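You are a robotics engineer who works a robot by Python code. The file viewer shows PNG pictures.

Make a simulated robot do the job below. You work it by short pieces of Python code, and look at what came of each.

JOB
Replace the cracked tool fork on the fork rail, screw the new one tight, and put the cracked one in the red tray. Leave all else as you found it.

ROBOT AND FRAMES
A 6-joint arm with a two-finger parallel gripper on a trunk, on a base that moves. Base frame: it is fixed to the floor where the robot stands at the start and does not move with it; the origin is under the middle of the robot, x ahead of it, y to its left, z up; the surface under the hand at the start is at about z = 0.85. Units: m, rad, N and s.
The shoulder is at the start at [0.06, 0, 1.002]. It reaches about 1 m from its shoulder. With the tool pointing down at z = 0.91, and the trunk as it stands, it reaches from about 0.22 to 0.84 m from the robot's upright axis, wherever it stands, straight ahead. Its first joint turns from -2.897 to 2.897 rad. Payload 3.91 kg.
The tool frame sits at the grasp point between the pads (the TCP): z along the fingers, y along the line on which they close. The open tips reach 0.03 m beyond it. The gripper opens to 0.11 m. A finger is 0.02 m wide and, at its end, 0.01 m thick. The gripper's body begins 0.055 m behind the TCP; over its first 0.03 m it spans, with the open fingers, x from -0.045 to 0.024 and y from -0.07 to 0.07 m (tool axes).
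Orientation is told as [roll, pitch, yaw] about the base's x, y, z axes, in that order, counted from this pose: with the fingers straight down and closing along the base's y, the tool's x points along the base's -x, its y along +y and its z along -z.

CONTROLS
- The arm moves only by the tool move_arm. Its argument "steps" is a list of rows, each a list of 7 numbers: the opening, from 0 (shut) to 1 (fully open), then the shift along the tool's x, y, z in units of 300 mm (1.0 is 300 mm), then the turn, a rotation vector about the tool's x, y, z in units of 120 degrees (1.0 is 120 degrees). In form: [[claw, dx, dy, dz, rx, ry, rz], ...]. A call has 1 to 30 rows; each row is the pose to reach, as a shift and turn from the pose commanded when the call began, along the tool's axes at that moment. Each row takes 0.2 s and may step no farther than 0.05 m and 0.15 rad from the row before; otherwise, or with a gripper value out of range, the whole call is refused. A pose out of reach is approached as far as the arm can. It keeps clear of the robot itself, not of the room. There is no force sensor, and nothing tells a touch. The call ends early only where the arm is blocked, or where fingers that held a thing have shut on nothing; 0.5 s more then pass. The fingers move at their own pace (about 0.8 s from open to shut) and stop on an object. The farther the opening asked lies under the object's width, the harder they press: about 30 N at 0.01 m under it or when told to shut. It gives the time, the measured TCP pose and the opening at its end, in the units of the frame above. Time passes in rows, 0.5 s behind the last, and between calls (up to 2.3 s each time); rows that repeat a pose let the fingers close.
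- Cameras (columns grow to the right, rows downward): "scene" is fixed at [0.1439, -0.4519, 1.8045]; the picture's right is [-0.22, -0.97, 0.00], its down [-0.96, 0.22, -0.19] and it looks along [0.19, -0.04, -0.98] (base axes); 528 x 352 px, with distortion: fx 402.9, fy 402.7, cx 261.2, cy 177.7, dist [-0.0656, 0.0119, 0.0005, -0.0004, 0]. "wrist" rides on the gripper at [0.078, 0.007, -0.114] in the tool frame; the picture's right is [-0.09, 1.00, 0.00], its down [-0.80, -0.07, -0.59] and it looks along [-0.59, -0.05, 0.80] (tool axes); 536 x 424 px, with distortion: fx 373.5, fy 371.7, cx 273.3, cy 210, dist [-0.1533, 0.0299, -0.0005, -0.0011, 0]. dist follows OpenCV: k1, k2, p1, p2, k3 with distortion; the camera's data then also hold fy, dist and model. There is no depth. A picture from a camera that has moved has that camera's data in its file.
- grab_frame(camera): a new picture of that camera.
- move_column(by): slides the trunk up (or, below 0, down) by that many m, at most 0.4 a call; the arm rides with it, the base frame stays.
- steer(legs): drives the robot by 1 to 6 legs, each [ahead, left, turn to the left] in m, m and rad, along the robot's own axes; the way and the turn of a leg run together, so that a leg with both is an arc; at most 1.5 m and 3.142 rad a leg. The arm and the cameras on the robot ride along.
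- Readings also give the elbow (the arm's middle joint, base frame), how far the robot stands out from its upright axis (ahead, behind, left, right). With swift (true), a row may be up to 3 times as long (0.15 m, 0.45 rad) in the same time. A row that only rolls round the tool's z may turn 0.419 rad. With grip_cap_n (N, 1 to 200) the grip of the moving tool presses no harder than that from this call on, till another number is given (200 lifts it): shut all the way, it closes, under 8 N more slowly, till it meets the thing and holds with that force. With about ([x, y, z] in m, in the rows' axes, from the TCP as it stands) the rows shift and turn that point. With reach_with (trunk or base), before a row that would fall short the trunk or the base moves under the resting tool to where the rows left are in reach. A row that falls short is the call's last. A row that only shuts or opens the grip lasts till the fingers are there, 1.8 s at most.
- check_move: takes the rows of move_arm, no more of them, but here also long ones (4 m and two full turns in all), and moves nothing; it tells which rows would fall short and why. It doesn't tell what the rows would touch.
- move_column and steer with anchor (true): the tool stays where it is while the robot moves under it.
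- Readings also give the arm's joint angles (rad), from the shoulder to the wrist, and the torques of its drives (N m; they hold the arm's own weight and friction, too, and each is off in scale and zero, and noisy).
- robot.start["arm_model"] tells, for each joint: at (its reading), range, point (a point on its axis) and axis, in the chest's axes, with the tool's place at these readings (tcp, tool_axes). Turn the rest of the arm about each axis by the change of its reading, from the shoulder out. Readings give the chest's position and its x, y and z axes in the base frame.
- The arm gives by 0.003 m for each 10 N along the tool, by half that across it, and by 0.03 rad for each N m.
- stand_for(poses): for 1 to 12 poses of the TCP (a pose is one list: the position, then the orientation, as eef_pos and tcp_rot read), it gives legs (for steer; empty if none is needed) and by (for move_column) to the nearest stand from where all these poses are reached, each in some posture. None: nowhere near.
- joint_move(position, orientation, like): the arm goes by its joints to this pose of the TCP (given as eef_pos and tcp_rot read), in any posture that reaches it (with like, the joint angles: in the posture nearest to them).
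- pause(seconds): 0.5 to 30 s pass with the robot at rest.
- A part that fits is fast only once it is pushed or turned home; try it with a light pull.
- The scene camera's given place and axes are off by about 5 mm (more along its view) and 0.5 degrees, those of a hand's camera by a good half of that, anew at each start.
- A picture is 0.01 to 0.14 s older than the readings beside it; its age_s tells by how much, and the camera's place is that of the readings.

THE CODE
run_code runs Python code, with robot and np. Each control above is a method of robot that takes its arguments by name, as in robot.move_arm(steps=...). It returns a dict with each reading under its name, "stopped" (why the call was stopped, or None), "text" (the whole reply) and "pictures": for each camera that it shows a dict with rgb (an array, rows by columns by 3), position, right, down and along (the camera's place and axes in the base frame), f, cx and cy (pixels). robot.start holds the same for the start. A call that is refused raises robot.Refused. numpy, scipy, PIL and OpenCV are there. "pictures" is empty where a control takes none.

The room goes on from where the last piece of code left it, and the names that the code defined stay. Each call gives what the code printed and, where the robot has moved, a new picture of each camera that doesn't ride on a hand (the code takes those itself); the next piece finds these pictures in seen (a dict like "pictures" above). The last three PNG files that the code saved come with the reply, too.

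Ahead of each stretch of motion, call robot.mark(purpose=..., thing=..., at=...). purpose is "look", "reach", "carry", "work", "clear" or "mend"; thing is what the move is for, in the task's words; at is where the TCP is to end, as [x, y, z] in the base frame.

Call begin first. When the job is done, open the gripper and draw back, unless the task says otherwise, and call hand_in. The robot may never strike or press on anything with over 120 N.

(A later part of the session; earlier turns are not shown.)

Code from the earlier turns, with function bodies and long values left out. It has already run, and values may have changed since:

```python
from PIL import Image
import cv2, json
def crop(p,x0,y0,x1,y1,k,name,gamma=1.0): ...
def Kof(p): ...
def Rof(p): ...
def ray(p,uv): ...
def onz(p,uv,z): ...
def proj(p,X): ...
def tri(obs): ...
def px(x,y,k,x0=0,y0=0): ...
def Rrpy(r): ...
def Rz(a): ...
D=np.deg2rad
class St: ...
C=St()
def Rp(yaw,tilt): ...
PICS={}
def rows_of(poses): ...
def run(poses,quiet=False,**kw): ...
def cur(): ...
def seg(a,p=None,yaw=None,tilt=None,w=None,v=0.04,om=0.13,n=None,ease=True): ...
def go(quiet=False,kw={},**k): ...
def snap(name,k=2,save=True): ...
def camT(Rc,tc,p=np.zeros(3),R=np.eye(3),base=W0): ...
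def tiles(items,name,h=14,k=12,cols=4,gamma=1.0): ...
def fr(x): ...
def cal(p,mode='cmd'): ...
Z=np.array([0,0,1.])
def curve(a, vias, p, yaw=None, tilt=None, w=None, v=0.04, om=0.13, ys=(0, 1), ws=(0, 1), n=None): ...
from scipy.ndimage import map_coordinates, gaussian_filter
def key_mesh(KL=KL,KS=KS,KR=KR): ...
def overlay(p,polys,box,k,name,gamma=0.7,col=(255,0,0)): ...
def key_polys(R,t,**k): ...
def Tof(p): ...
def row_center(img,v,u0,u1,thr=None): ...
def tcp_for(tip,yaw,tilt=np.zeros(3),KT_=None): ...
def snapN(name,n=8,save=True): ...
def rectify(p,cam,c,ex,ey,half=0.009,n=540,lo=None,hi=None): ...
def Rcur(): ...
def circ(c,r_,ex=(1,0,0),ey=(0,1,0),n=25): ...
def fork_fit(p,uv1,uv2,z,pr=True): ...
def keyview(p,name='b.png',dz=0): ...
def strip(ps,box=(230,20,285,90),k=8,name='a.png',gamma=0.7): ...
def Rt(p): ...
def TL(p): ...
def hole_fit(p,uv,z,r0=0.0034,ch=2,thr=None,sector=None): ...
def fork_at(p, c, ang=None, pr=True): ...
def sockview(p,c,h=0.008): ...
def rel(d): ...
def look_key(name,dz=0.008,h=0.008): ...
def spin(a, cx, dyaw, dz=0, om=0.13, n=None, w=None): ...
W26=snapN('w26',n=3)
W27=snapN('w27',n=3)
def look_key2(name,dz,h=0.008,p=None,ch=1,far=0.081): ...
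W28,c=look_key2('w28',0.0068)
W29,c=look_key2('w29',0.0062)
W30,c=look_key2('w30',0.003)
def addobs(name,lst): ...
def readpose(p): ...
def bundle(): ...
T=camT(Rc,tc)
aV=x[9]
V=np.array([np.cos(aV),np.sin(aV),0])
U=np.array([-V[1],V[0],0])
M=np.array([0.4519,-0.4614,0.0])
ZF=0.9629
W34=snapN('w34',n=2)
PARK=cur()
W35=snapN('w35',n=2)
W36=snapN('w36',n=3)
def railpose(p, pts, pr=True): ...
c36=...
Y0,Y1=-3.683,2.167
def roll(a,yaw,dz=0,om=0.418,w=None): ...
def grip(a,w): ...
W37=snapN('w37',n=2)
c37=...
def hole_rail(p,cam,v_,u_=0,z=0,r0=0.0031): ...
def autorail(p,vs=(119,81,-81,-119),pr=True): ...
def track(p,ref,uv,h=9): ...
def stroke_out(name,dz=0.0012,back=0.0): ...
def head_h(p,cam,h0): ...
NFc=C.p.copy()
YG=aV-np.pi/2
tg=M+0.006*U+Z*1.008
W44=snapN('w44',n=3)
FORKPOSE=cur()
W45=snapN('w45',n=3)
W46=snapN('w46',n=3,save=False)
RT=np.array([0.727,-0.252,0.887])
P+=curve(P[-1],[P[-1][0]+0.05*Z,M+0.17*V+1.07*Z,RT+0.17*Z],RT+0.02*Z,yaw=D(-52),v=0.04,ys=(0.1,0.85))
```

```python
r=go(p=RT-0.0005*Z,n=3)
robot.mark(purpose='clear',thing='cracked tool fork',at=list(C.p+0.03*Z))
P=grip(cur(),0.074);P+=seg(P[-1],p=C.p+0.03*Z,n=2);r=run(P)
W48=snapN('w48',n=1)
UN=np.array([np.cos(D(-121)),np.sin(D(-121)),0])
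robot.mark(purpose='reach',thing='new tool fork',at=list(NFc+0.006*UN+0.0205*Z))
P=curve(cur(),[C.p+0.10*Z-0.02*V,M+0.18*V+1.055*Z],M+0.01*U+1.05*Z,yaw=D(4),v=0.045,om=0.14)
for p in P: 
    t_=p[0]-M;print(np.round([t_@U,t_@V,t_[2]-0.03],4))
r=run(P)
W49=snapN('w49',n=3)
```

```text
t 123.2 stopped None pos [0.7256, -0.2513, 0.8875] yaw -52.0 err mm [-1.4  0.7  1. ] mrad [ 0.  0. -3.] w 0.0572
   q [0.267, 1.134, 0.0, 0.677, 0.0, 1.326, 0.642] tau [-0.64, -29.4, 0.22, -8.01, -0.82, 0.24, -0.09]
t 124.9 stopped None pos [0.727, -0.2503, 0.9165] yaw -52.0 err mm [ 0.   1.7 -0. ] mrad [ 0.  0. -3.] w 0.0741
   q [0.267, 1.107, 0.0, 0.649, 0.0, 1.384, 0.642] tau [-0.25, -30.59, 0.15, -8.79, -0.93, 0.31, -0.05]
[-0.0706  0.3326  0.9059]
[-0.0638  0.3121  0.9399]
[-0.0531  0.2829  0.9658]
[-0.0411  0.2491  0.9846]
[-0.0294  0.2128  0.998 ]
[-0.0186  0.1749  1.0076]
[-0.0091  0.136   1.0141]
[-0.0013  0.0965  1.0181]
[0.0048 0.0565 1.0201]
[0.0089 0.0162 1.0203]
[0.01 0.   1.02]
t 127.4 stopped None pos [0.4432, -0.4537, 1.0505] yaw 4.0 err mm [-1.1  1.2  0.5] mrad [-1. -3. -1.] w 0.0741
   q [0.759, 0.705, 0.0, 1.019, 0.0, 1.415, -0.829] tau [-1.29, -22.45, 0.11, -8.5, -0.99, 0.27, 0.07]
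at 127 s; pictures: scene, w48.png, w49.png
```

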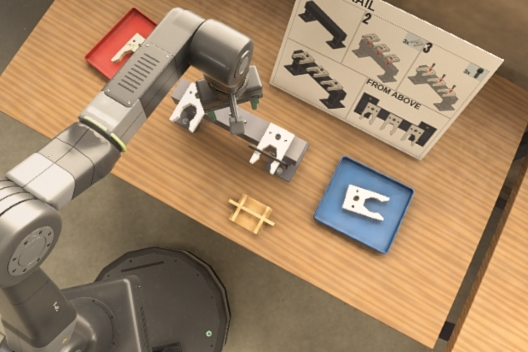

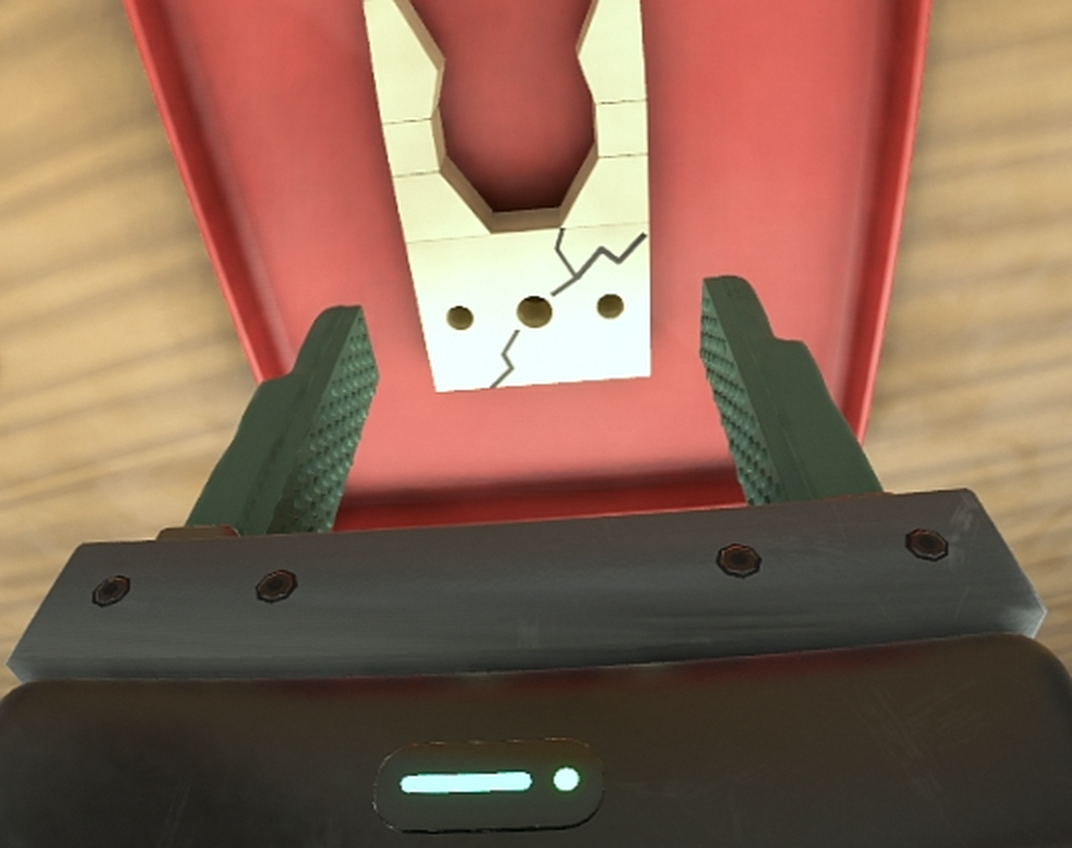

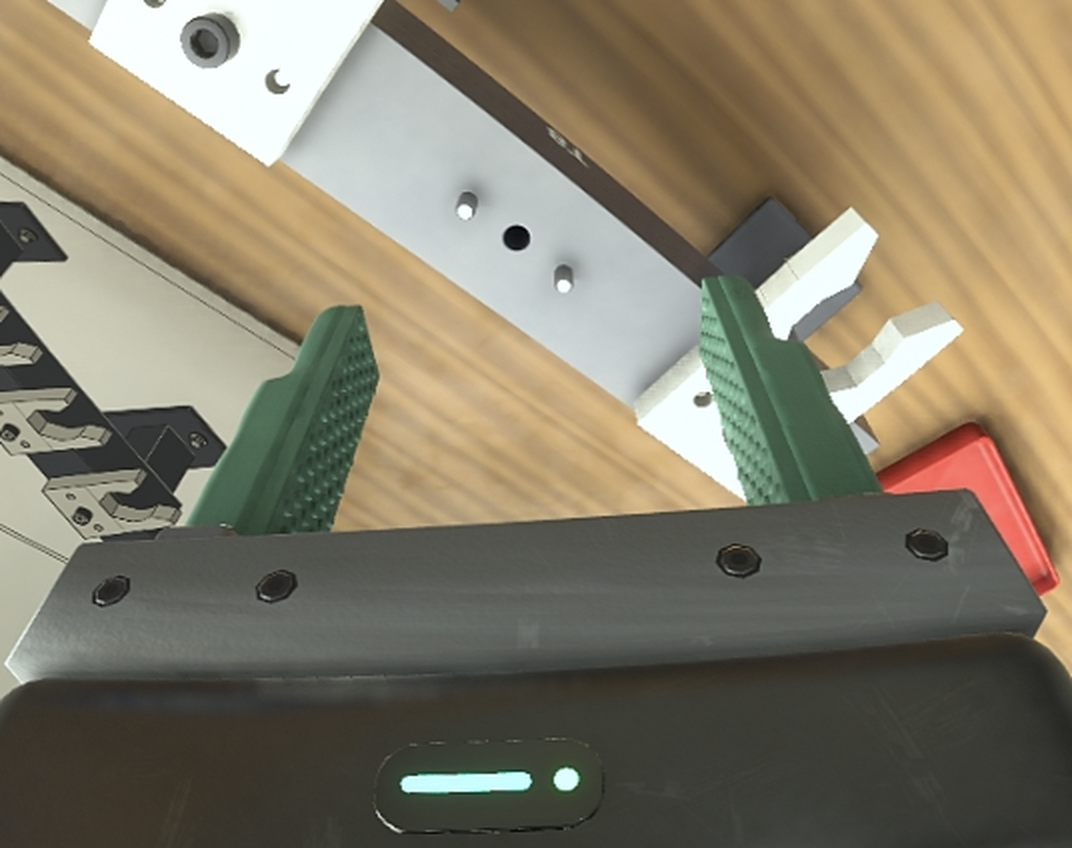

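```python
c49=railpose(W49,[((0,-81,0),px(277.5,81,2)),((0,81,0),px(703,399,2)),((0,-100,8),px(206,42,2)),((0,0,-12),px(516.5,237.5,2))])
overlay(c49,[circ([s_*0.019,0,z],0.003) for s_ in (-1,1) for z in (-0.012,-0.004)]+[circ([0,0,-0.012],0.004)],(220,85,300,155),12,'a.png',gamma=1)
tg=NFc+0.006*UN+0.045*Z
P=curve(cur(),[M-0.2*V+0.012*U+1.06*Z,tg+0.14*Z],tg,yaw=D(59),v=0.045,om=0.14,ys=(0,0.85))
for p in P: 
    t_=p[0]-M;print(np.round([t_@U,t_@V,t_[2]-0.03],4))
r=run(P)
W50=snapN('w50',n=3)
c=fork_at(W50,[-0.006,0,0.045],ang=90)
```

```text
tcp (v,u,z) [ 0.16  9.96 87.98] e [ 0.6  0.3  0.6 -0.6 -0.2  0.5] res px [ 0.2 -0.3  0.1 -0.4 -0.3  0.  -0.   0.8]
[ 0.0102 -0.0204  1.021 ]
[ 0.0107 -0.0613  1.0224]
[ 0.0113 -0.1021  1.0229]
[ 0.012  -0.143   1.0219]
[ 0.0127 -0.1837  1.0185]
[ 0.0136 -0.2238  1.011 ]
[ 0.0145 -0.2621  0.9968]
[ 0.0153 -0.2947  0.9726]
[ 0.016  -0.3157  0.9378]
[ 0.0162 -0.324   0.8979]
[ 0.0162 -0.3246  0.8816]
t 130.5 stopped None pos [0.2261, -0.6963, 0.9116] yaw 59.0 err mm [-1.5  0.3 -0. ] mrad [ 2. -4.  1.] w 0.0741
   q [1.246, 1.122, 0.0, 0.632, 0.003, 1.386, -2.278] tau [-0.75, -29.49, 0.38, -8.7, -0.97, 0.4, 0.06]
fork at z given [-7.87 -0.17 45.  ] by scale [-7.46 -0.13 44.26] r [3.63 3.74] ang 90.23
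at 130 s; pictures: scene, a.png, w50.png
```

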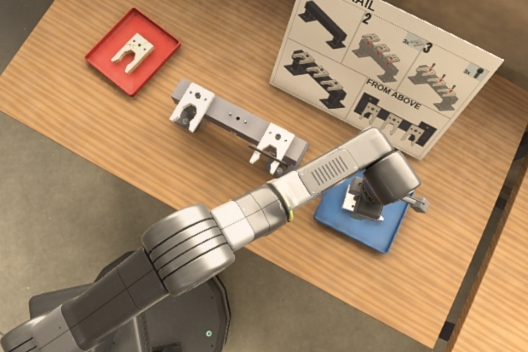

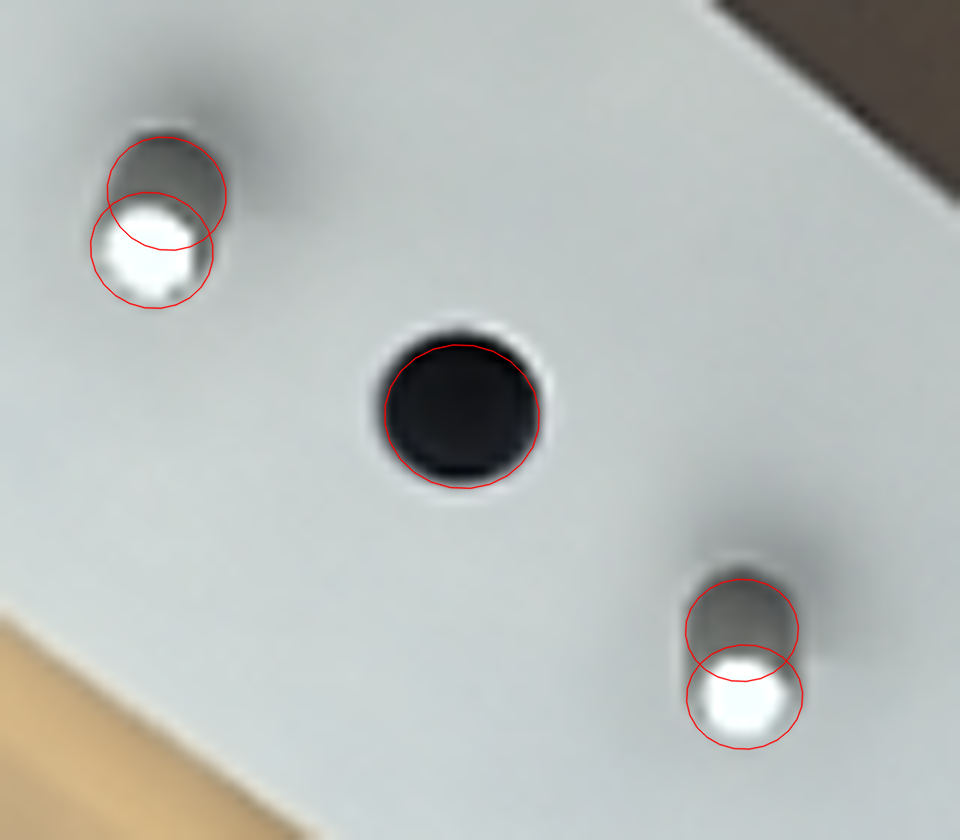

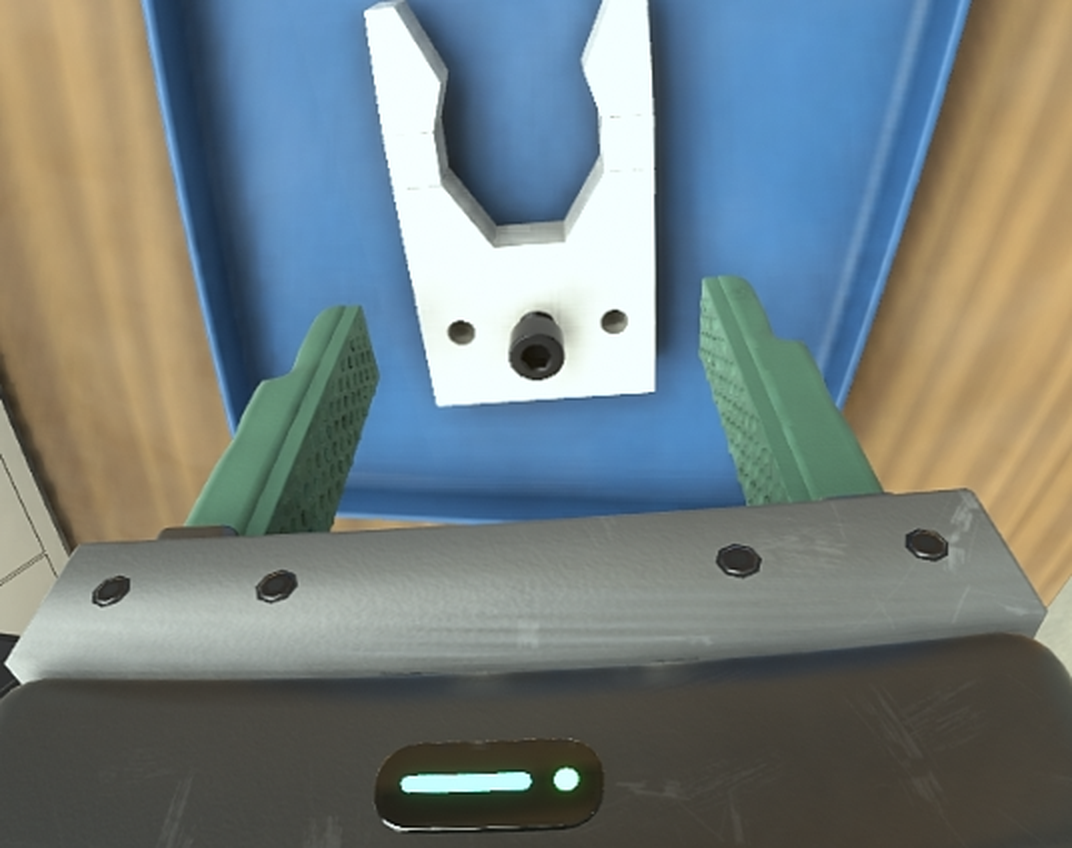

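```python
P=seg(cur(),p=rel([-1.5,0,24.0]),n=4);P+=[P[-1]]+grip(P[-1],0.0)
r=run(P)
W51=snapN('w51',n=3,save=False);c=fork_at(W51,[-0.006,0,0.0205],ang=90)
assert abs(r['width']-0.0572)<0.001
robot.mark(purpose='carry',thing='new tool fork',at=list(FORKPOSE[0]))
tg=FORKPOSE[0]+0.012*Z+(-c[0]-0.006)*U
P=seg(cur(),p=C.p+0.014*Z,n=2)
P+=curve(P[-1],[C.p+0.19*Z,M-0.21*V+1.08*Z,tg+0.10*Z],tg+0.012*Z,yaw=YG,v=0.038,om=0.13,ys=(0.05,0.9))
P+=seg(P[-1],p=tg,n=2)
for p in P: 
    t_=p[0]-M;print(np.round([t_@U,t_@V,t_[2]-0.041],4),round(np.rad2deg(p[1])))
r=run(P)
W52=snapN('w52',n=3)
def fork_err(p,z=0.0205):
    cm=autorail(p);c=fork_at(p,[-0.006,0,z],ang=90);print('fork hole in rail frame (v,u,z)',np.round((cm['tcp']+cm['Rt']@c)*1e3,2),'yaw mrad',round(cm['Rt'][0,0]*1e3,1));return cm
_=fork_err(W45);_=fork_err(W52)
```

```text
t 133.0 stopped None pos [0.2273, -0.6951, 0.8889] yaw 59.0 err mm [-1.1  0.2  1.3] mrad [ 2. -1.  1.] w 0.0572
   q [1.243, 1.141, 0.0, 0.661, 0.002, 1.339, -2.272] tau [-0.69, -28.64, 0.18, -7.95, -0.8, 0.37, 0.04]
fork at z given [-4.28 -0.14 20.5 ] by scale [-4.51 -0.17 20.86] r [3.64 3.62] ang 90.33
[ 0.0165 -0.3231  0.8536] 59
[ 0.0165 -0.3231  0.8606] 59
[ 0.0164 -0.3226  0.8787] 59
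[ 0.016  -0.3194  0.9074] 53
[ 0.0152 -0.3126  0.934 ] 46
[ 0.014  -0.301   0.9589] 39
[ 0.0125 -0.2842  0.9806] 31
[ 0.0109 -0.2629  0.9979] 24
[ 0.0094 -0.2387  1.0107] 17
[ 0.008  -0.2127  1.0197] 10
[ 0.0068 -0.1858  1.0256] 3
[ 0.0058 -0.1585  1.029 ] -4
[ 0.0051 -0.131   1.03  ] -11
[ 0.0046 -0.1035  1.0289] -18
[ 0.0043 -0.0763  1.0253] -25
[ 0.0041 -0.0496  1.0185] -33
[ 0.0042 -0.0247  1.0069] -40
[ 0.0045 -0.0023  0.9808] -41
[ 0.0045 -0.      0.9665] -41
[ 0.0045 -0.      0.9605] -41
[ 0.0045 -0.      0.9545] -41
t 138.4 stopped None pos [0.4471, -0.4578, 0.9943] yaw -40.8 err mm [-1.4  0.7 -1.2] mrad [-0.  6. -1.] w 0.0572
   q [0.756, 0.764, 0.0, 1.082, -0.005, 1.299, -0.044] tau [-0.2, -25.06, -0.14, -8.17, -0.99, 0.27, 0.0]
tcp (v,u,z) [ 0.28  6.14 20.64] e [ 0.   0.  -0.2 -0.2  0.2 -0.4] res px [-0.1  0.   0.1 -0.   0.   0.  -0.  -0.1]
fork at z given [-5.97 -0.03 20.5 ] by scale [-5.99 -0.03 20.53] r [3.65 3.58] ang 89.94
fork hole in rail frame (v,u,z) [0.21 0.15 0.11] yaw mrad 3.3
tcp (v,u,z) [-0.03  4.68 32.17] e [ 0.7  0.2  0.8  0.2 -0.3 -0.3] res px [ 0.   0.1  0.  -0.   0.  -0.  -0.   0. ]
fork at z given [-4.53 -0.04 20.5 ] by scale [-4.69 -0.06 20.76] r [3.72 3.69] ang 90.21
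fork hole in rail frame (v,u,z) [-0.17  0.07 11.39] yaw mrad 0.8
at 138 s; pictures: scene, w52.png
```

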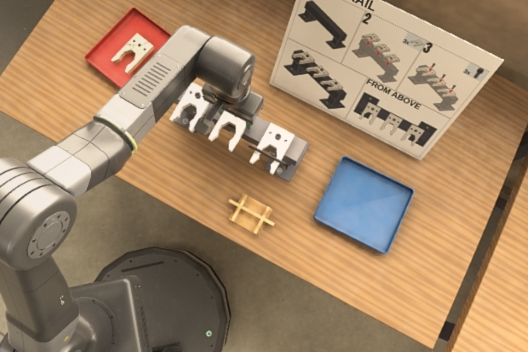

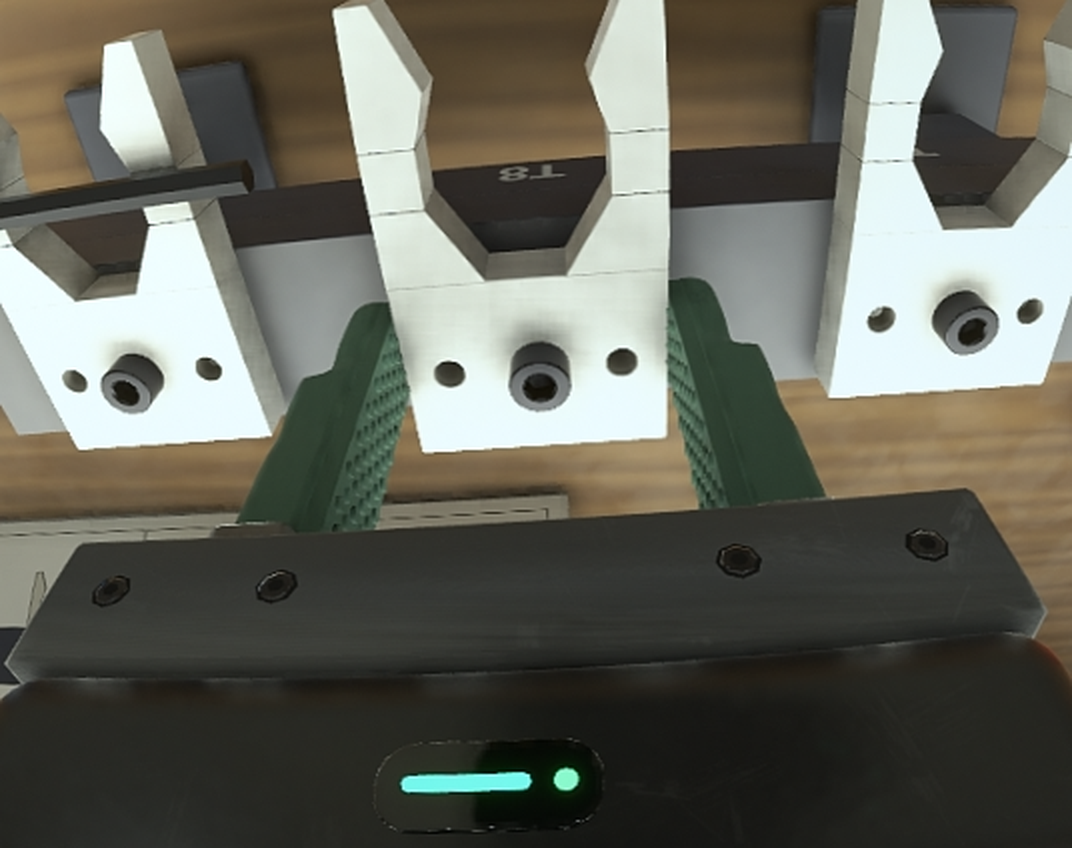

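```python
r=go(p=C.p+0.0003*V-0.0062*Z,n=3)
W53=snapN('w53',n=2,save=False);_=fork_err(W53)
if r['joint torques'][1]<-22.6:
    r=go(p=C.p-0.0075*Z,n=3)
W54=snapN('w54',n=3);_=fork_err(W54)
```

```text
t 139.2 stopped None pos [0.4474, -0.4578, 0.9902] yaw -40.8 err mm [-1.3  0.4  0.9] mrad [-0.  6. -1.] w 0.0572
   q [0.756, 0.77, 0.0, 1.087, -0.005, 1.286, -0.044] tau [-0.73, -24.13, 0.12, -7.74, -1.02, 0.16, 0.11]
tcp (v,u,z) [-0.24  4.34 26.46] e [ 0.4  0.2 -0.2  0.4 -0.3 -0.4] res px [ 0.   0.1 -0.  -0.1  0.  -0.   0.  -0. ]
fork at z given [-4.47 -0.04 20.5 ] by scale [-4.61 -0.06 20.71] r [3.73 3.7 ] ang 90.18
fork hole in rail frame (v,u,z) [-0.37 -0.18  5.73] yaw mrad 1.2
t 140.1 stopped None pos [0.448, -0.4574, 0.9842] yaw -40.8 err mm [-0.7  0.8  2.4] mrad [-1. -0. -0.] w 0.0572
   q [0.757, 0.775, 0.0, 1.096, 0.0, 1.267, -0.045] tau [-0.57, -21.14, -0.12, -6.97, -0.56, 0.24, -0.04]
tcp (v,u,z) [-0.41  4.53 20.57] e [ 0.2 -0.1 -0.5 -0.2  0.2 -0.7] res px [-0.1  0.   0.1 -0.   0.  -0.1 -0.   0.1]
fork at z given [-4.62 -0.06 20.5 ] by scale [-4.72 -0.07 20.65] r [3.64 3.66] ang 90.39
fork hole in rail frame (v,u,z) [-0.49 -0.22 -0.07] yaw mrad 0.6
at 140 s; pictures: scene, w54.png
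```

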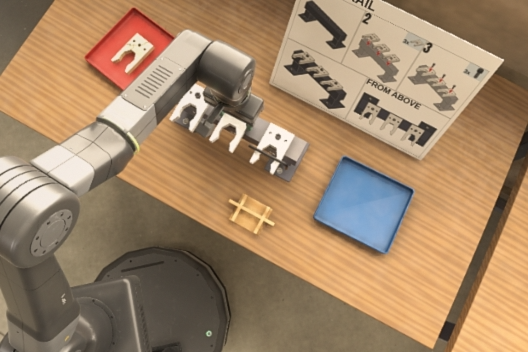

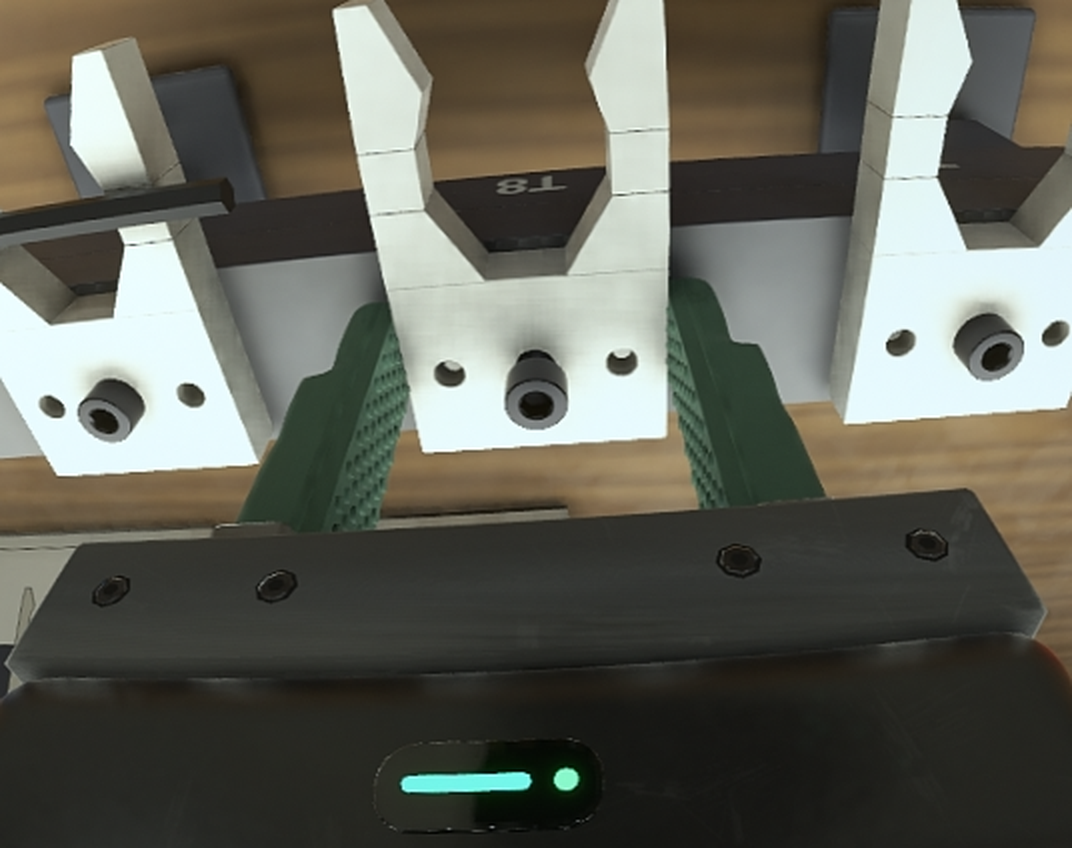

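```python
cm=autorail(W54,pr=False);print('head',head_h(W54,cm,0.015))
robot.mark(purpose='clear',thing='new tool fork',at=list(M+(ZF+0.036)*Z))
P=[(C.p+0.0005*V+0.0002*U+0.001*Z,C.yaw,C.tilt,0.0)];P+=grip(P[-1],0.068)
P+=seg(P[-1],p=M+(ZF+0.0365)*Z,n=2)
r=run(P)
robot.mark(purpose='reach',thing='screw',at=list(M+(ZF+0.0355)*Z))
P=roll(cur(),Y1,dz=-0.001,w=0.022)
r=run(P)
W55=snapN('w55',n=3);cm=autorail(W55);print('head',head_h(W55,cm,0.015))
```

```text
head 0.014
t 141.8 stopped None pos [0.45, -0.4593, 1.0005] yaw -40.8 err mm [-1.9  2.1  1.1] mrad [-0.  1. -0.] w 0.0678
   q [0.757, 0.768, 0.0, 1.061, 0.0, 1.311, -0.047] tau [-0.61, -23.91, -0.04, -8.03, -0.88, 0.2, 0.07]
t 143.6 stopped None pos [0.4515, -0.4608, 0.9989] yaw 124.2 err mm [-0.4  0.6  0.5] mrad [7. 5. 1.] w 0.0217
   q [0.757, 0.771, 0.0, 1.054, 0.002, 1.319, -2.925] tau [0.0, -23.64, 0.17, -8.39, -0.99, 0.29, 0.09]
tcp (v,u,z) [ 0.35  0.06 35.79] e [ 0.2 -0.  -0.4 -1.8  1.5 -6.9] res px [-0.2 -0.2  0.1 -0.2  0.1  0.  -0.1  0.3]
head 0.014700000000000001
at 144 s; pictures: scene, w55.png
```

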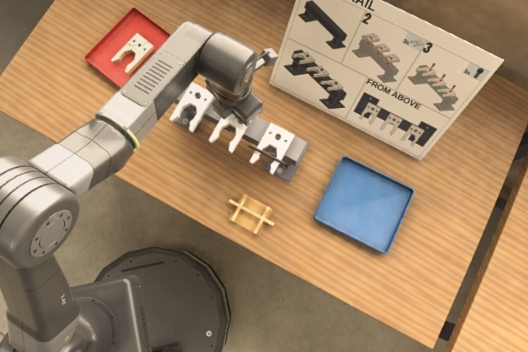

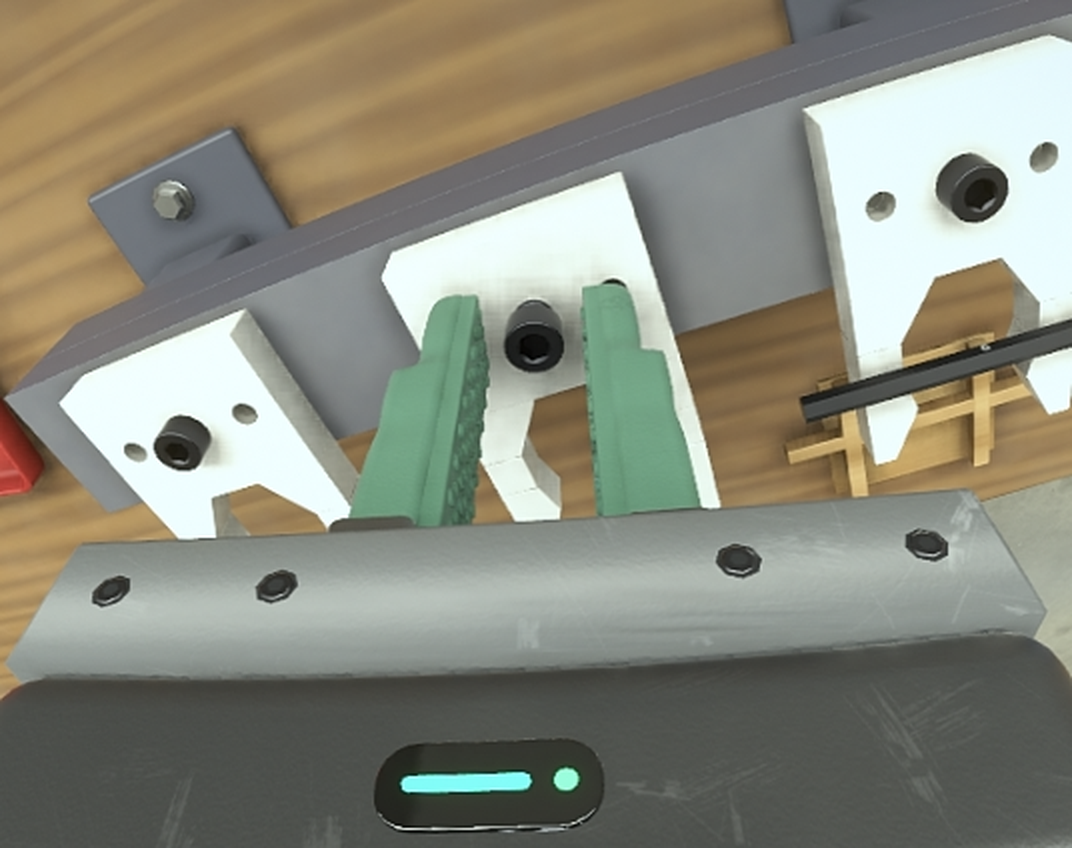

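```python
robot.mark(purpose='work',thing='screw',at=list(M+(ZF+0.031)*Z))
P=grip(cur(),0.0);P+=roll(P[-1],Y1-2*0.4178,dz=-0.0010);P+=roll(P[-1],Y0,dz=-0.0011)
r=run(P)
W56=snapN('w56',n=3);cm=autorail(W56);print('head',head_h(W56,cm,0.0135))
```

```text
t 147.5 stopped None pos [0.4509, -0.4601, 0.9978] yaw -211.0 err mm [-1.   1.3  1.5] mrad [ 0. -1. -6.] w 0.0118
   q [0.757, 0.771, 0.0, 1.061, -0.002, 1.307, 2.93] tau [-0.68, -21.69, 0.07, -6.33, -0.6, 0.36, -0.03]
tcp (v,u,z) [-0.53  0.27 34.5 ] e [-0.1 -0.1 -0.5  2.6 -2.2 10.2] res px [ 0.3  0.3 -0.2  0.2 -0.2 -0.3  0.3 -0.3]
head 0.0137
at 147 s; pictures: scene, w56.png
```

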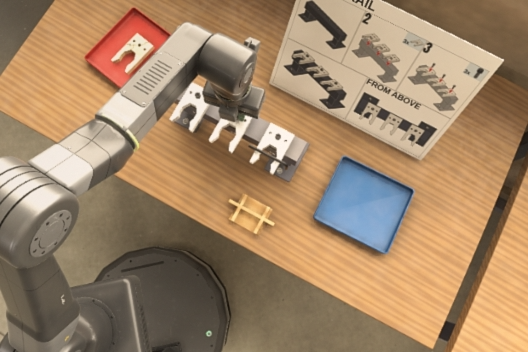

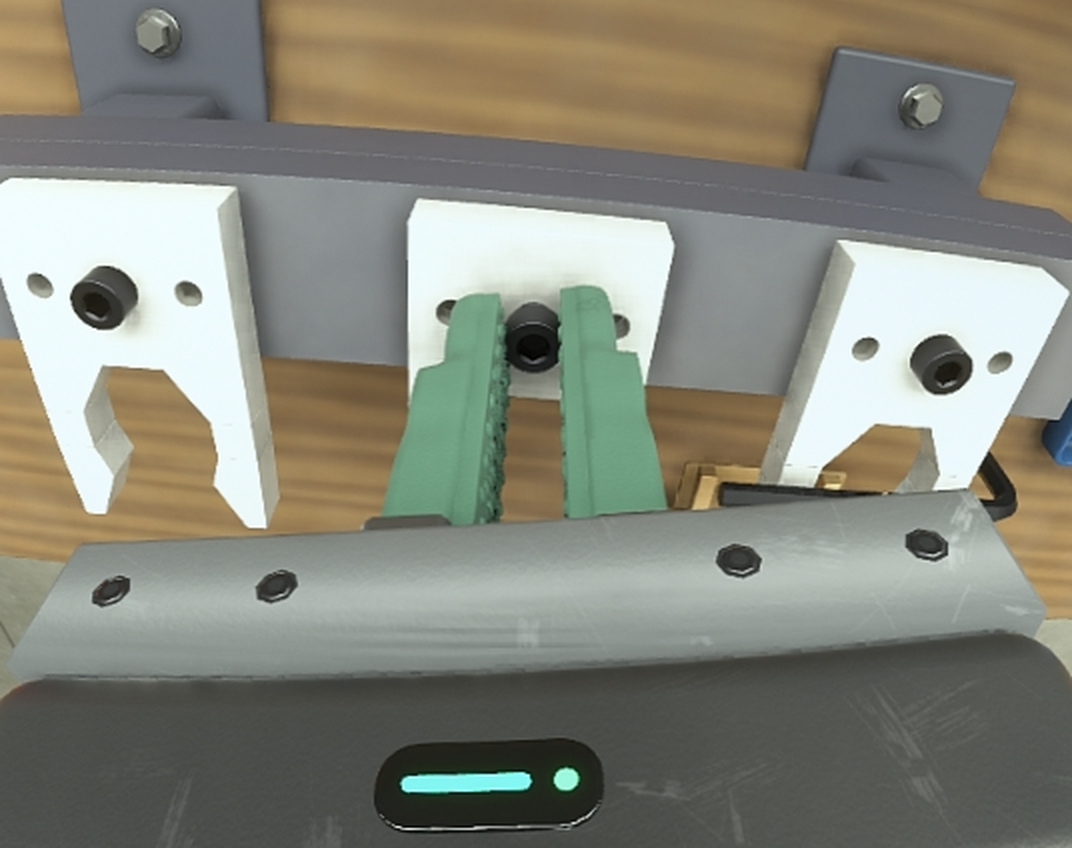

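```python
HH=[0.0137];NI=1
def stroke_in(name,yend=Y0,ystart=Y1):
    dz=(yend-ystart)/(2*np.pi)*0.00125
    z0=max(ZF+HH[-1]+0.0203,ZF+0.0313-dz)
    P=grip(cur(),0.021);P+=roll(P[-1],ystart,dz=z0-C.p[2]);P+=grip(P[-1],0.0);P+=roll(P[-1],yend,dz=dz)
    r=run(P);p=snapN(name,n=2,save=False);c_=autorail(p);h=head_h(p,c_,HH[-1]+dz);HH.append(h)
    print('head %.2f   cmd above fork %.2f'%(h*1e3,(C.p[2]-ZF)*1e3));return p
ps=[]
for i in range(4):
    NI+=1;ps.append(stroke_in('in%d'%NI))
    if C.last['stopped'] or not 0.0007<HH[-2]-HH[-1]<0.0017: break
strip(ps,box=(245,135,290,205),k=8,gamma=0.55)
```

```text
t 155.2 stopped None pos [0.4503, -0.4601, 0.9972] yaw -211.0 err mm [-1.6  1.3  1.5] mrad [ 2. -6. -7.] w 0.0118
   q [0.759, 0.77, 0.0, 1.066, 0.003, 1.302, 2.929] tau [1.63, -24.56, 0.29, -7.84, -1.39, 0.45, 0.05]
tcp (v,u,z) [-0.52  0.36 32.92] e [ 0.2 -0.2 -0.9  1.5 -1.3  5.9] res px [ 0.2  0.2 -0.1  0.1 -0.2 -0.2  0.2 -0.2]
head 12.49   cmd above fork 32.84
t 162.5 stopped None pos [0.4516, -0.4613, 0.9941] yaw -211.0 err mm [-0.3  0.1 -0.4] mrad [-3. -2. -7.] w 0.0119
   q [0.757, 0.77, 0.0, 1.072, -0.002, 1.293, 2.934] tau [-0.61, -24.68, 0.2, -7.28, -1.03, 0.72, 0.0]
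tcp (v,u,z) [-0.25  0.31 31.06] e [-0.3  0.7  0.   1.3 -1.   4.3] res px [ 0.1  0.2 -0.1  0.1 -0.1 -0.2  0.1 -0. ]
head 11.27   cmd above fork 31.62
t 170.1 stopped None pos [0.4518, -0.4615, 0.9941] yaw -211.0 err mm [-0.1 -0.1 -0.1] mrad [ 1. -4.  1.] w 0.012
   q [0.757, 0.771, 0.0, 1.07, 0.002, 1.297, 2.925] tau [0.44, -24.97, 0.52, -7.1, -1.01, 0.65, 0.08]
tcp (v,u,z) [-0.16  0.1  31.1 ] e [-0.3  0.9  0.1 -0.3  0.4 -0.9] res px [ 0.1 -0.  -0.1  0.   0.  -0.1 -0.   0.1]
head 10.06   cmd above fork 31.30
t 177.7 stopped None pos [0.4511, -0.461, 0.9942] yaw -211.0 err mm [-0.8  0.4  0. ] mrad [0. 4. 1.] w 0.0124
   q [0.757, 0.773, 0.0, 1.066, -0.003, 1.304, 2.925] tau [-1.33, -23.88, 0.35, -8.62, -0.69, 0.22, 0.08]
tcp (v,u,z) [-0.13  0.99 31.19] e [-0.3  0.3 -0.2 -0.4  0.4 -1.2] res px [ 0. -0.  0. -0.  0.  0. -0.  0.]
head 8.84   cmd above fork 31.30
at 178 s; pictures: scene, a.png
```

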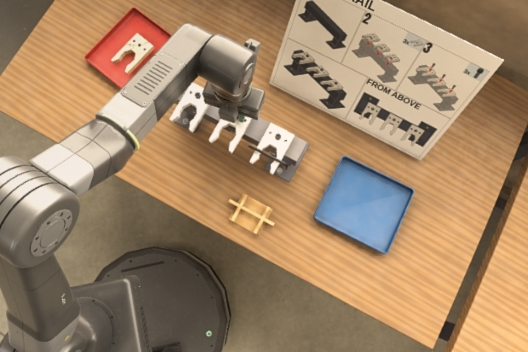

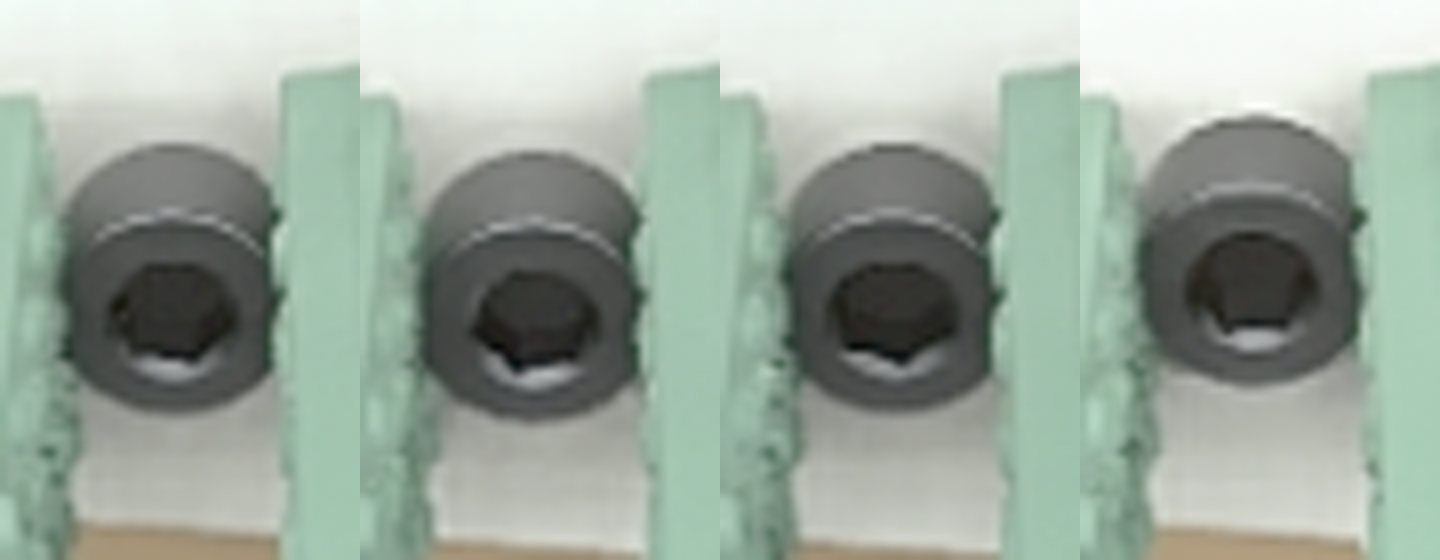

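```python
robot.mark(purpose='clear',thing='screw',at=list(C.p+0.025*Z))
P=grip(cur(),0.021);P+=seg(P[-1],p=C.p+0.024*Z,yaw=C.yaw+0.28,n=2)
P+=roll(P[-1],D(-10),dz=0.0)
r=run(P)
W57=snapN('w57',n=4,save=False);c57=autorail(W57)
robot.mark(purpose='reach',thing='hex key',at=list(PARK[0]))
tg=PARK[0]+0.028*Z
P=curve(cur(),[C.p+0.015*Z-0.04*V+0.01*U,tg+0.035*Z],tg,yaw=PARK[1],w=0.017,v=0.028,om=0.14,ys=(0,0.9),ws=(0.1,0.2))
r=run(P)
W58=snapN('w58',n=3)
ims=[]
for p,cm,h in ((W36,c36,0.0087),(W57,c57,0.0084),(PICS['in5'],autorail(PICS['in5'],pr=False),0.0084)):
    ims.append(rectify(p,cm,[0,0,h],[1,0,0],[0,1,0],half=0.007,n=500,lo=0,hi=110))
Image.fromarray(np.hstack(ims)).save('a.png')
```

```text
t 180.7 stopped None pos [0.4505, -0.4595, 1.0189] yaw -10.0 err mm [-1.4  1.9  0.7] mrad [ 4.  3. -0.] w 0.0211
   q [0.757, 0.754, 0.0, 1.031, 0.0, 1.361, -0.583] tau [-1.09, -23.7, -0.16, -8.41, -0.99, 0.22, 0.05]
tcp (v,u,z) [-0.41  0.71 54.6 ] e [ -0.1  -0.5  -0.4   2.7  -2.5 -10.9] res px [-0.3  0.4 -0.1  0.3  0.2 -0.2 -0.  -0.3]
t 183.7 stopped None pos [0.3251, -0.5357, 1.0071] yaw 49.2 err mm [-0.1  2.2  0.6] mrad [ 7. -3.  1.] w 0.0184
   q [1.004, 0.749, 0.0, 1.072, 0.003, 1.321, -1.864] tau [-0.54, -23.0, 0.55, -8.54, -0.93, 0.27, -0.03]
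at 184 s; pictures: scene, w58.png, a.png
```

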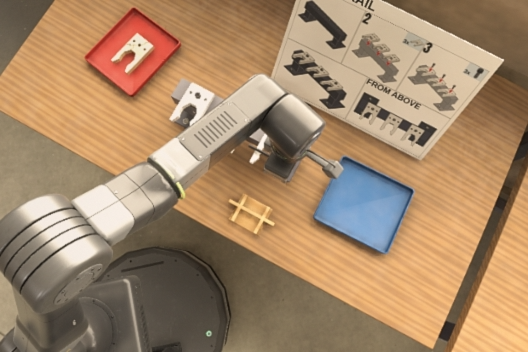

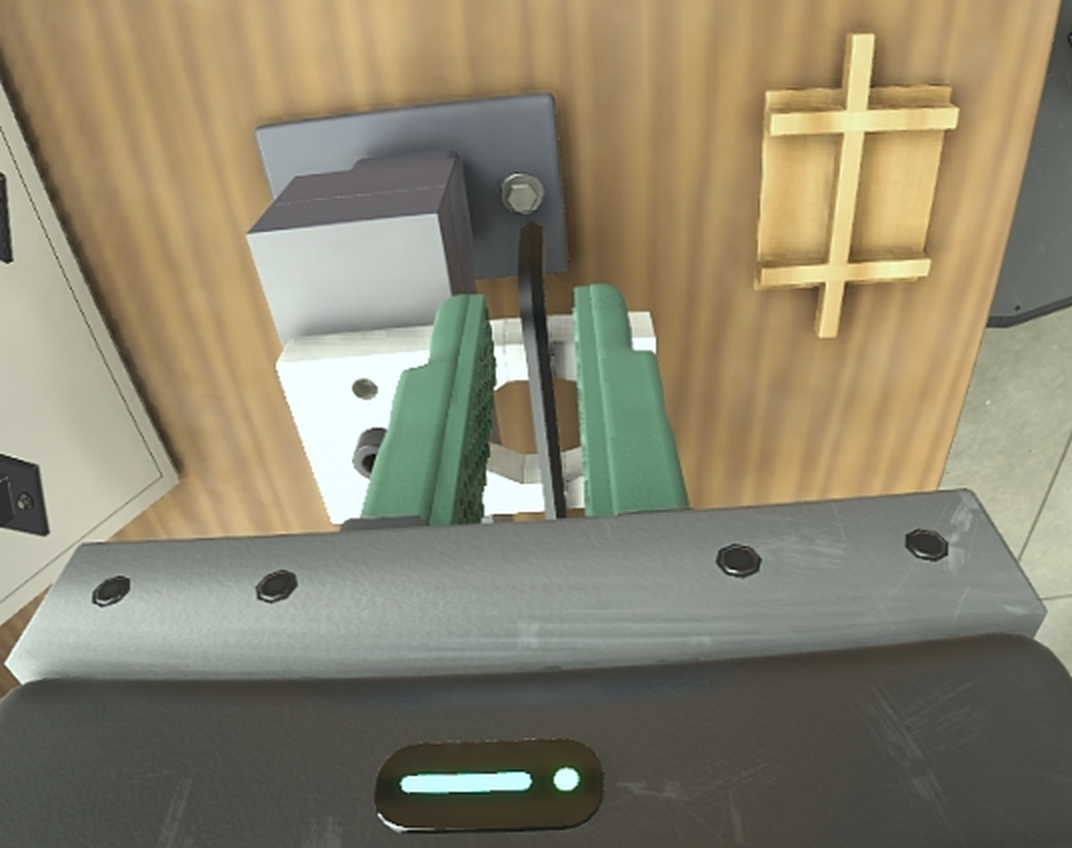

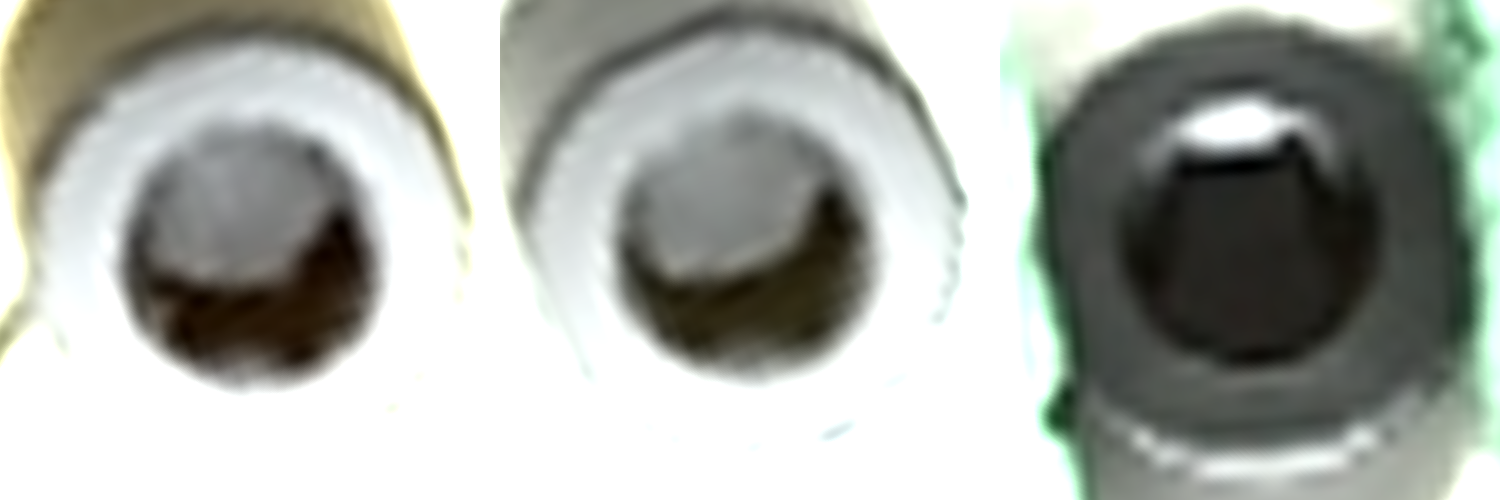

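```python
def hexang(p,cm,h,c=(0,0),rmax=0.0027):
    a=rectify(p,cm,[c[0],c[1],h],[1,0,0],[0,1,0],half=0.005,n=201,lo=0,hi=110).astype(float).mean(2)
    gy,gx=np.gradient(gaussian_filter(a,3));gy=-gy;s_=np.linspace(-.005,.005,201);X,Y=np.meshgrid(s_,-s_)
    m=(np.hypot(X,Y)<rmax);z=((gx**2+gy**2)*np.exp(6j*np.arctan2(gy,gx)))[m].sum()
    return (np.rad2deg(np.angle(z))/6+30+30)%60-30
print(hexang(W36,c36,0.0087),hexang(W37,c37,0.0087,rmax=0.003),hexang(W57,c57,0.0084),hexang(PICS['in5'],autorail(PICS['in5'],pr=False),0.0084,rmax=0.003))
P=seg(cur(),p=PARK[0]+0.0008*Z,n=4);P+=[P[-1]]+grip(P[-1],0.0)
r=run(P)
W59=snapN('w59',n=3,save=False)
print(hole_fit(W35,px(343.5,459,2),0.0160),hole_fit(W59,px(343.5,457,2),0.0168))
print('first grip',onz(T,px(531,266,2),0.044))
strip([W26,W34,W35,W59],box=(250,125,282,165),k=11,gamma=0.55)
```

```text
-4.864967630221315 -4.206681300976257 10.069785809532846 4.918070027629682
t 185.5 stopped None pos [0.3253, -0.538, 0.9793] yaw 49.2 err mm [ 0.1 -0.1 -0. ] mrad [-1. -1. -1.] w 0.0052
   q [1.002, 0.775, 0.0, 1.11, -0.003, 1.253, -1.859] tau [-1.06, -23.4, 0.52, -8.08, -0.94, 0.28, -0.03]
(array([-0.0226, -0.0469,  0.016 ]), np.float64(0.0035262864701543616)) (array([-0.0217, -0.0461,  0.0168]), np.float64(0.003571031313530281))
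first grip [0.0091 0.     0.044 ]
at 186 s; pictures: scene, a.png
```

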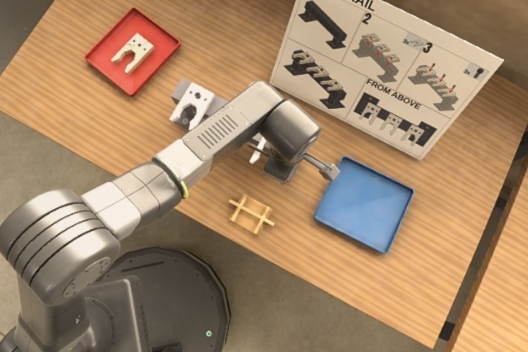

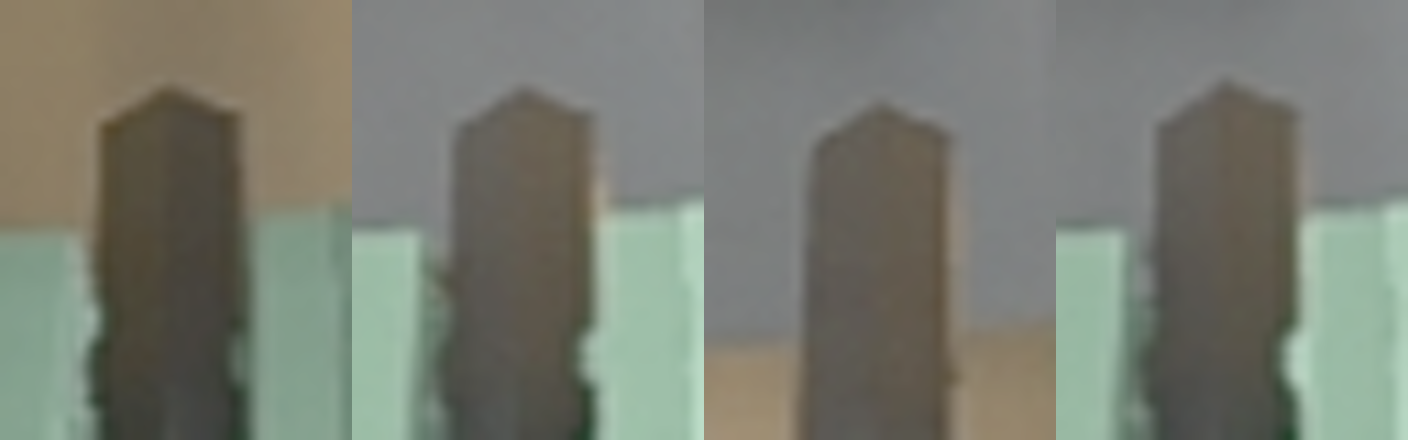

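```python
KT=np.array([0.0063,0.0,0.0440])
for p,dz in ((W27,0.010),(W28,0.0078),(W29,0.0053),(W30,0.003)): look_key2('x',dz,p=p)
KT=np.array([0.0063,0.0,0.0446])
yk=aV+D(9.5-60)
tg=tcp_for(M+(ZF+0.0084+0.0025)*Z,yk)
robot.mark(purpose='carry',thing='hex key',at=list(tg-0.007*Z))
P=seg(cur(),p=C.p+0.036*Z,n=2)
P+=curve(P[-1],[C.p+0.06*Z,M-0.08*V+0.02*U+1.04*Z,tg+0.025*Z],tg+0.003*Z,yaw=yk,v=0.028,ys=(0.1,0.92))
P+=seg(P[-1],p=tg,n=1)
for p in P: 
    t_=p[0]+Rp(p[1],p[2])@KT-M;print(np.round([t_@U,t_@V,t_[2]],4))
r=run(P)
SV=[]
def look_key3(name,h=0.0084,p=None):
    p=p or snapN(name,n=3,save=False);cm=autorail(p,vs=(119,81,19,-19,-81,-119))
    tip=cm['tcp']+cm['Rt']@KT;e=cm['Rt'].T@(np.array([0,0,h])-tip);print('head top - tip (tool axes)',np.round(e*1e3,2))
    ex=cm['Rt'][:,0]*[1,1,0];ey=cm['Rt'][:,1]*[1,1,0]
    a=rectify(p,cm,[0,0,h],ey,ex,n=450,lo=0,hi=170).copy()
    cv2.circle(a,(225,225),int(6.5*25),(255,0,0),1)
    cv2.polylines(a,[np.int32([[225+86.6*np.sin(t),225-86.6*np.cos(t)] for t in D(60)*np.arange(6)])],True,(255,0,0),1)
    SV.append(a);Image.fromarray(np.hstack(SV[-3:])).save('a.png');return p,e
W60,e=look_key3('w60')
Image.fromarray(W60['rgb']).resize((1072,848),Image.LANCZOS).save('b.png')
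```

```text
head top - tip: by scale [-0.36  0.22  1.87] at given z [-0.41  0.21  2.  ] ang -28.59
head top - tip: by scale [-0.9   0.4  -0.53] at given z [-1.02  0.37 -0.2 ] ang -28.94
head top - tip: by scale [ 0.2  -0.03 -2.82] at given z [ 0.16 -0.04 -2.7 ] ang -28.90
head top - tip: by scale [ 0.23 -0.03 -5.11] at given z [ 0.19 -0.05 -5.  ] ang -28.89
[ 0.046  -0.147   0.9527]
[ 0.046  -0.147   0.9707]
[ 0.0432 -0.1402  0.9817]
[ 0.0368 -0.1218  0.9886]
[ 0.0306 -0.1031  0.9917]
[ 0.0246 -0.084   0.9931]
[ 0.0187 -0.0647  0.9936]
[ 0.0129 -0.0452  0.9929]
[ 0.0073 -0.0257  0.9908]
[ 0.0019 -0.0062  0.9852]
[0.     0.     0.9768]
[0.     0.     0.9738]
t 189.0 stopped None pos [0.4567, -0.4606, 1.0177] yaw -1.3 err mm [-1.5  0.9 -0.7] mrad [0. 2. 2.] w 0.0052
   q [0.752, 0.763, 0.0, 1.016, 0.0, 1.363, -0.733] tau [-0.35, -25.16, -0.02, -8.16, -0.84, 0.26, 0.0]
tcp (v,u,z) [ 3.9  -4.88 54.78] e [ 0.5  0.2  0.1  1.  -1.  -0.9] res px [ 0.1  0.   0.1 -0.1 -0.5  0.3  0.3 -0.2]
head top - tip (tool axes) [-0.06  0.05  1.78]
at 189 s; pictures: scene, a.png, b.png
```

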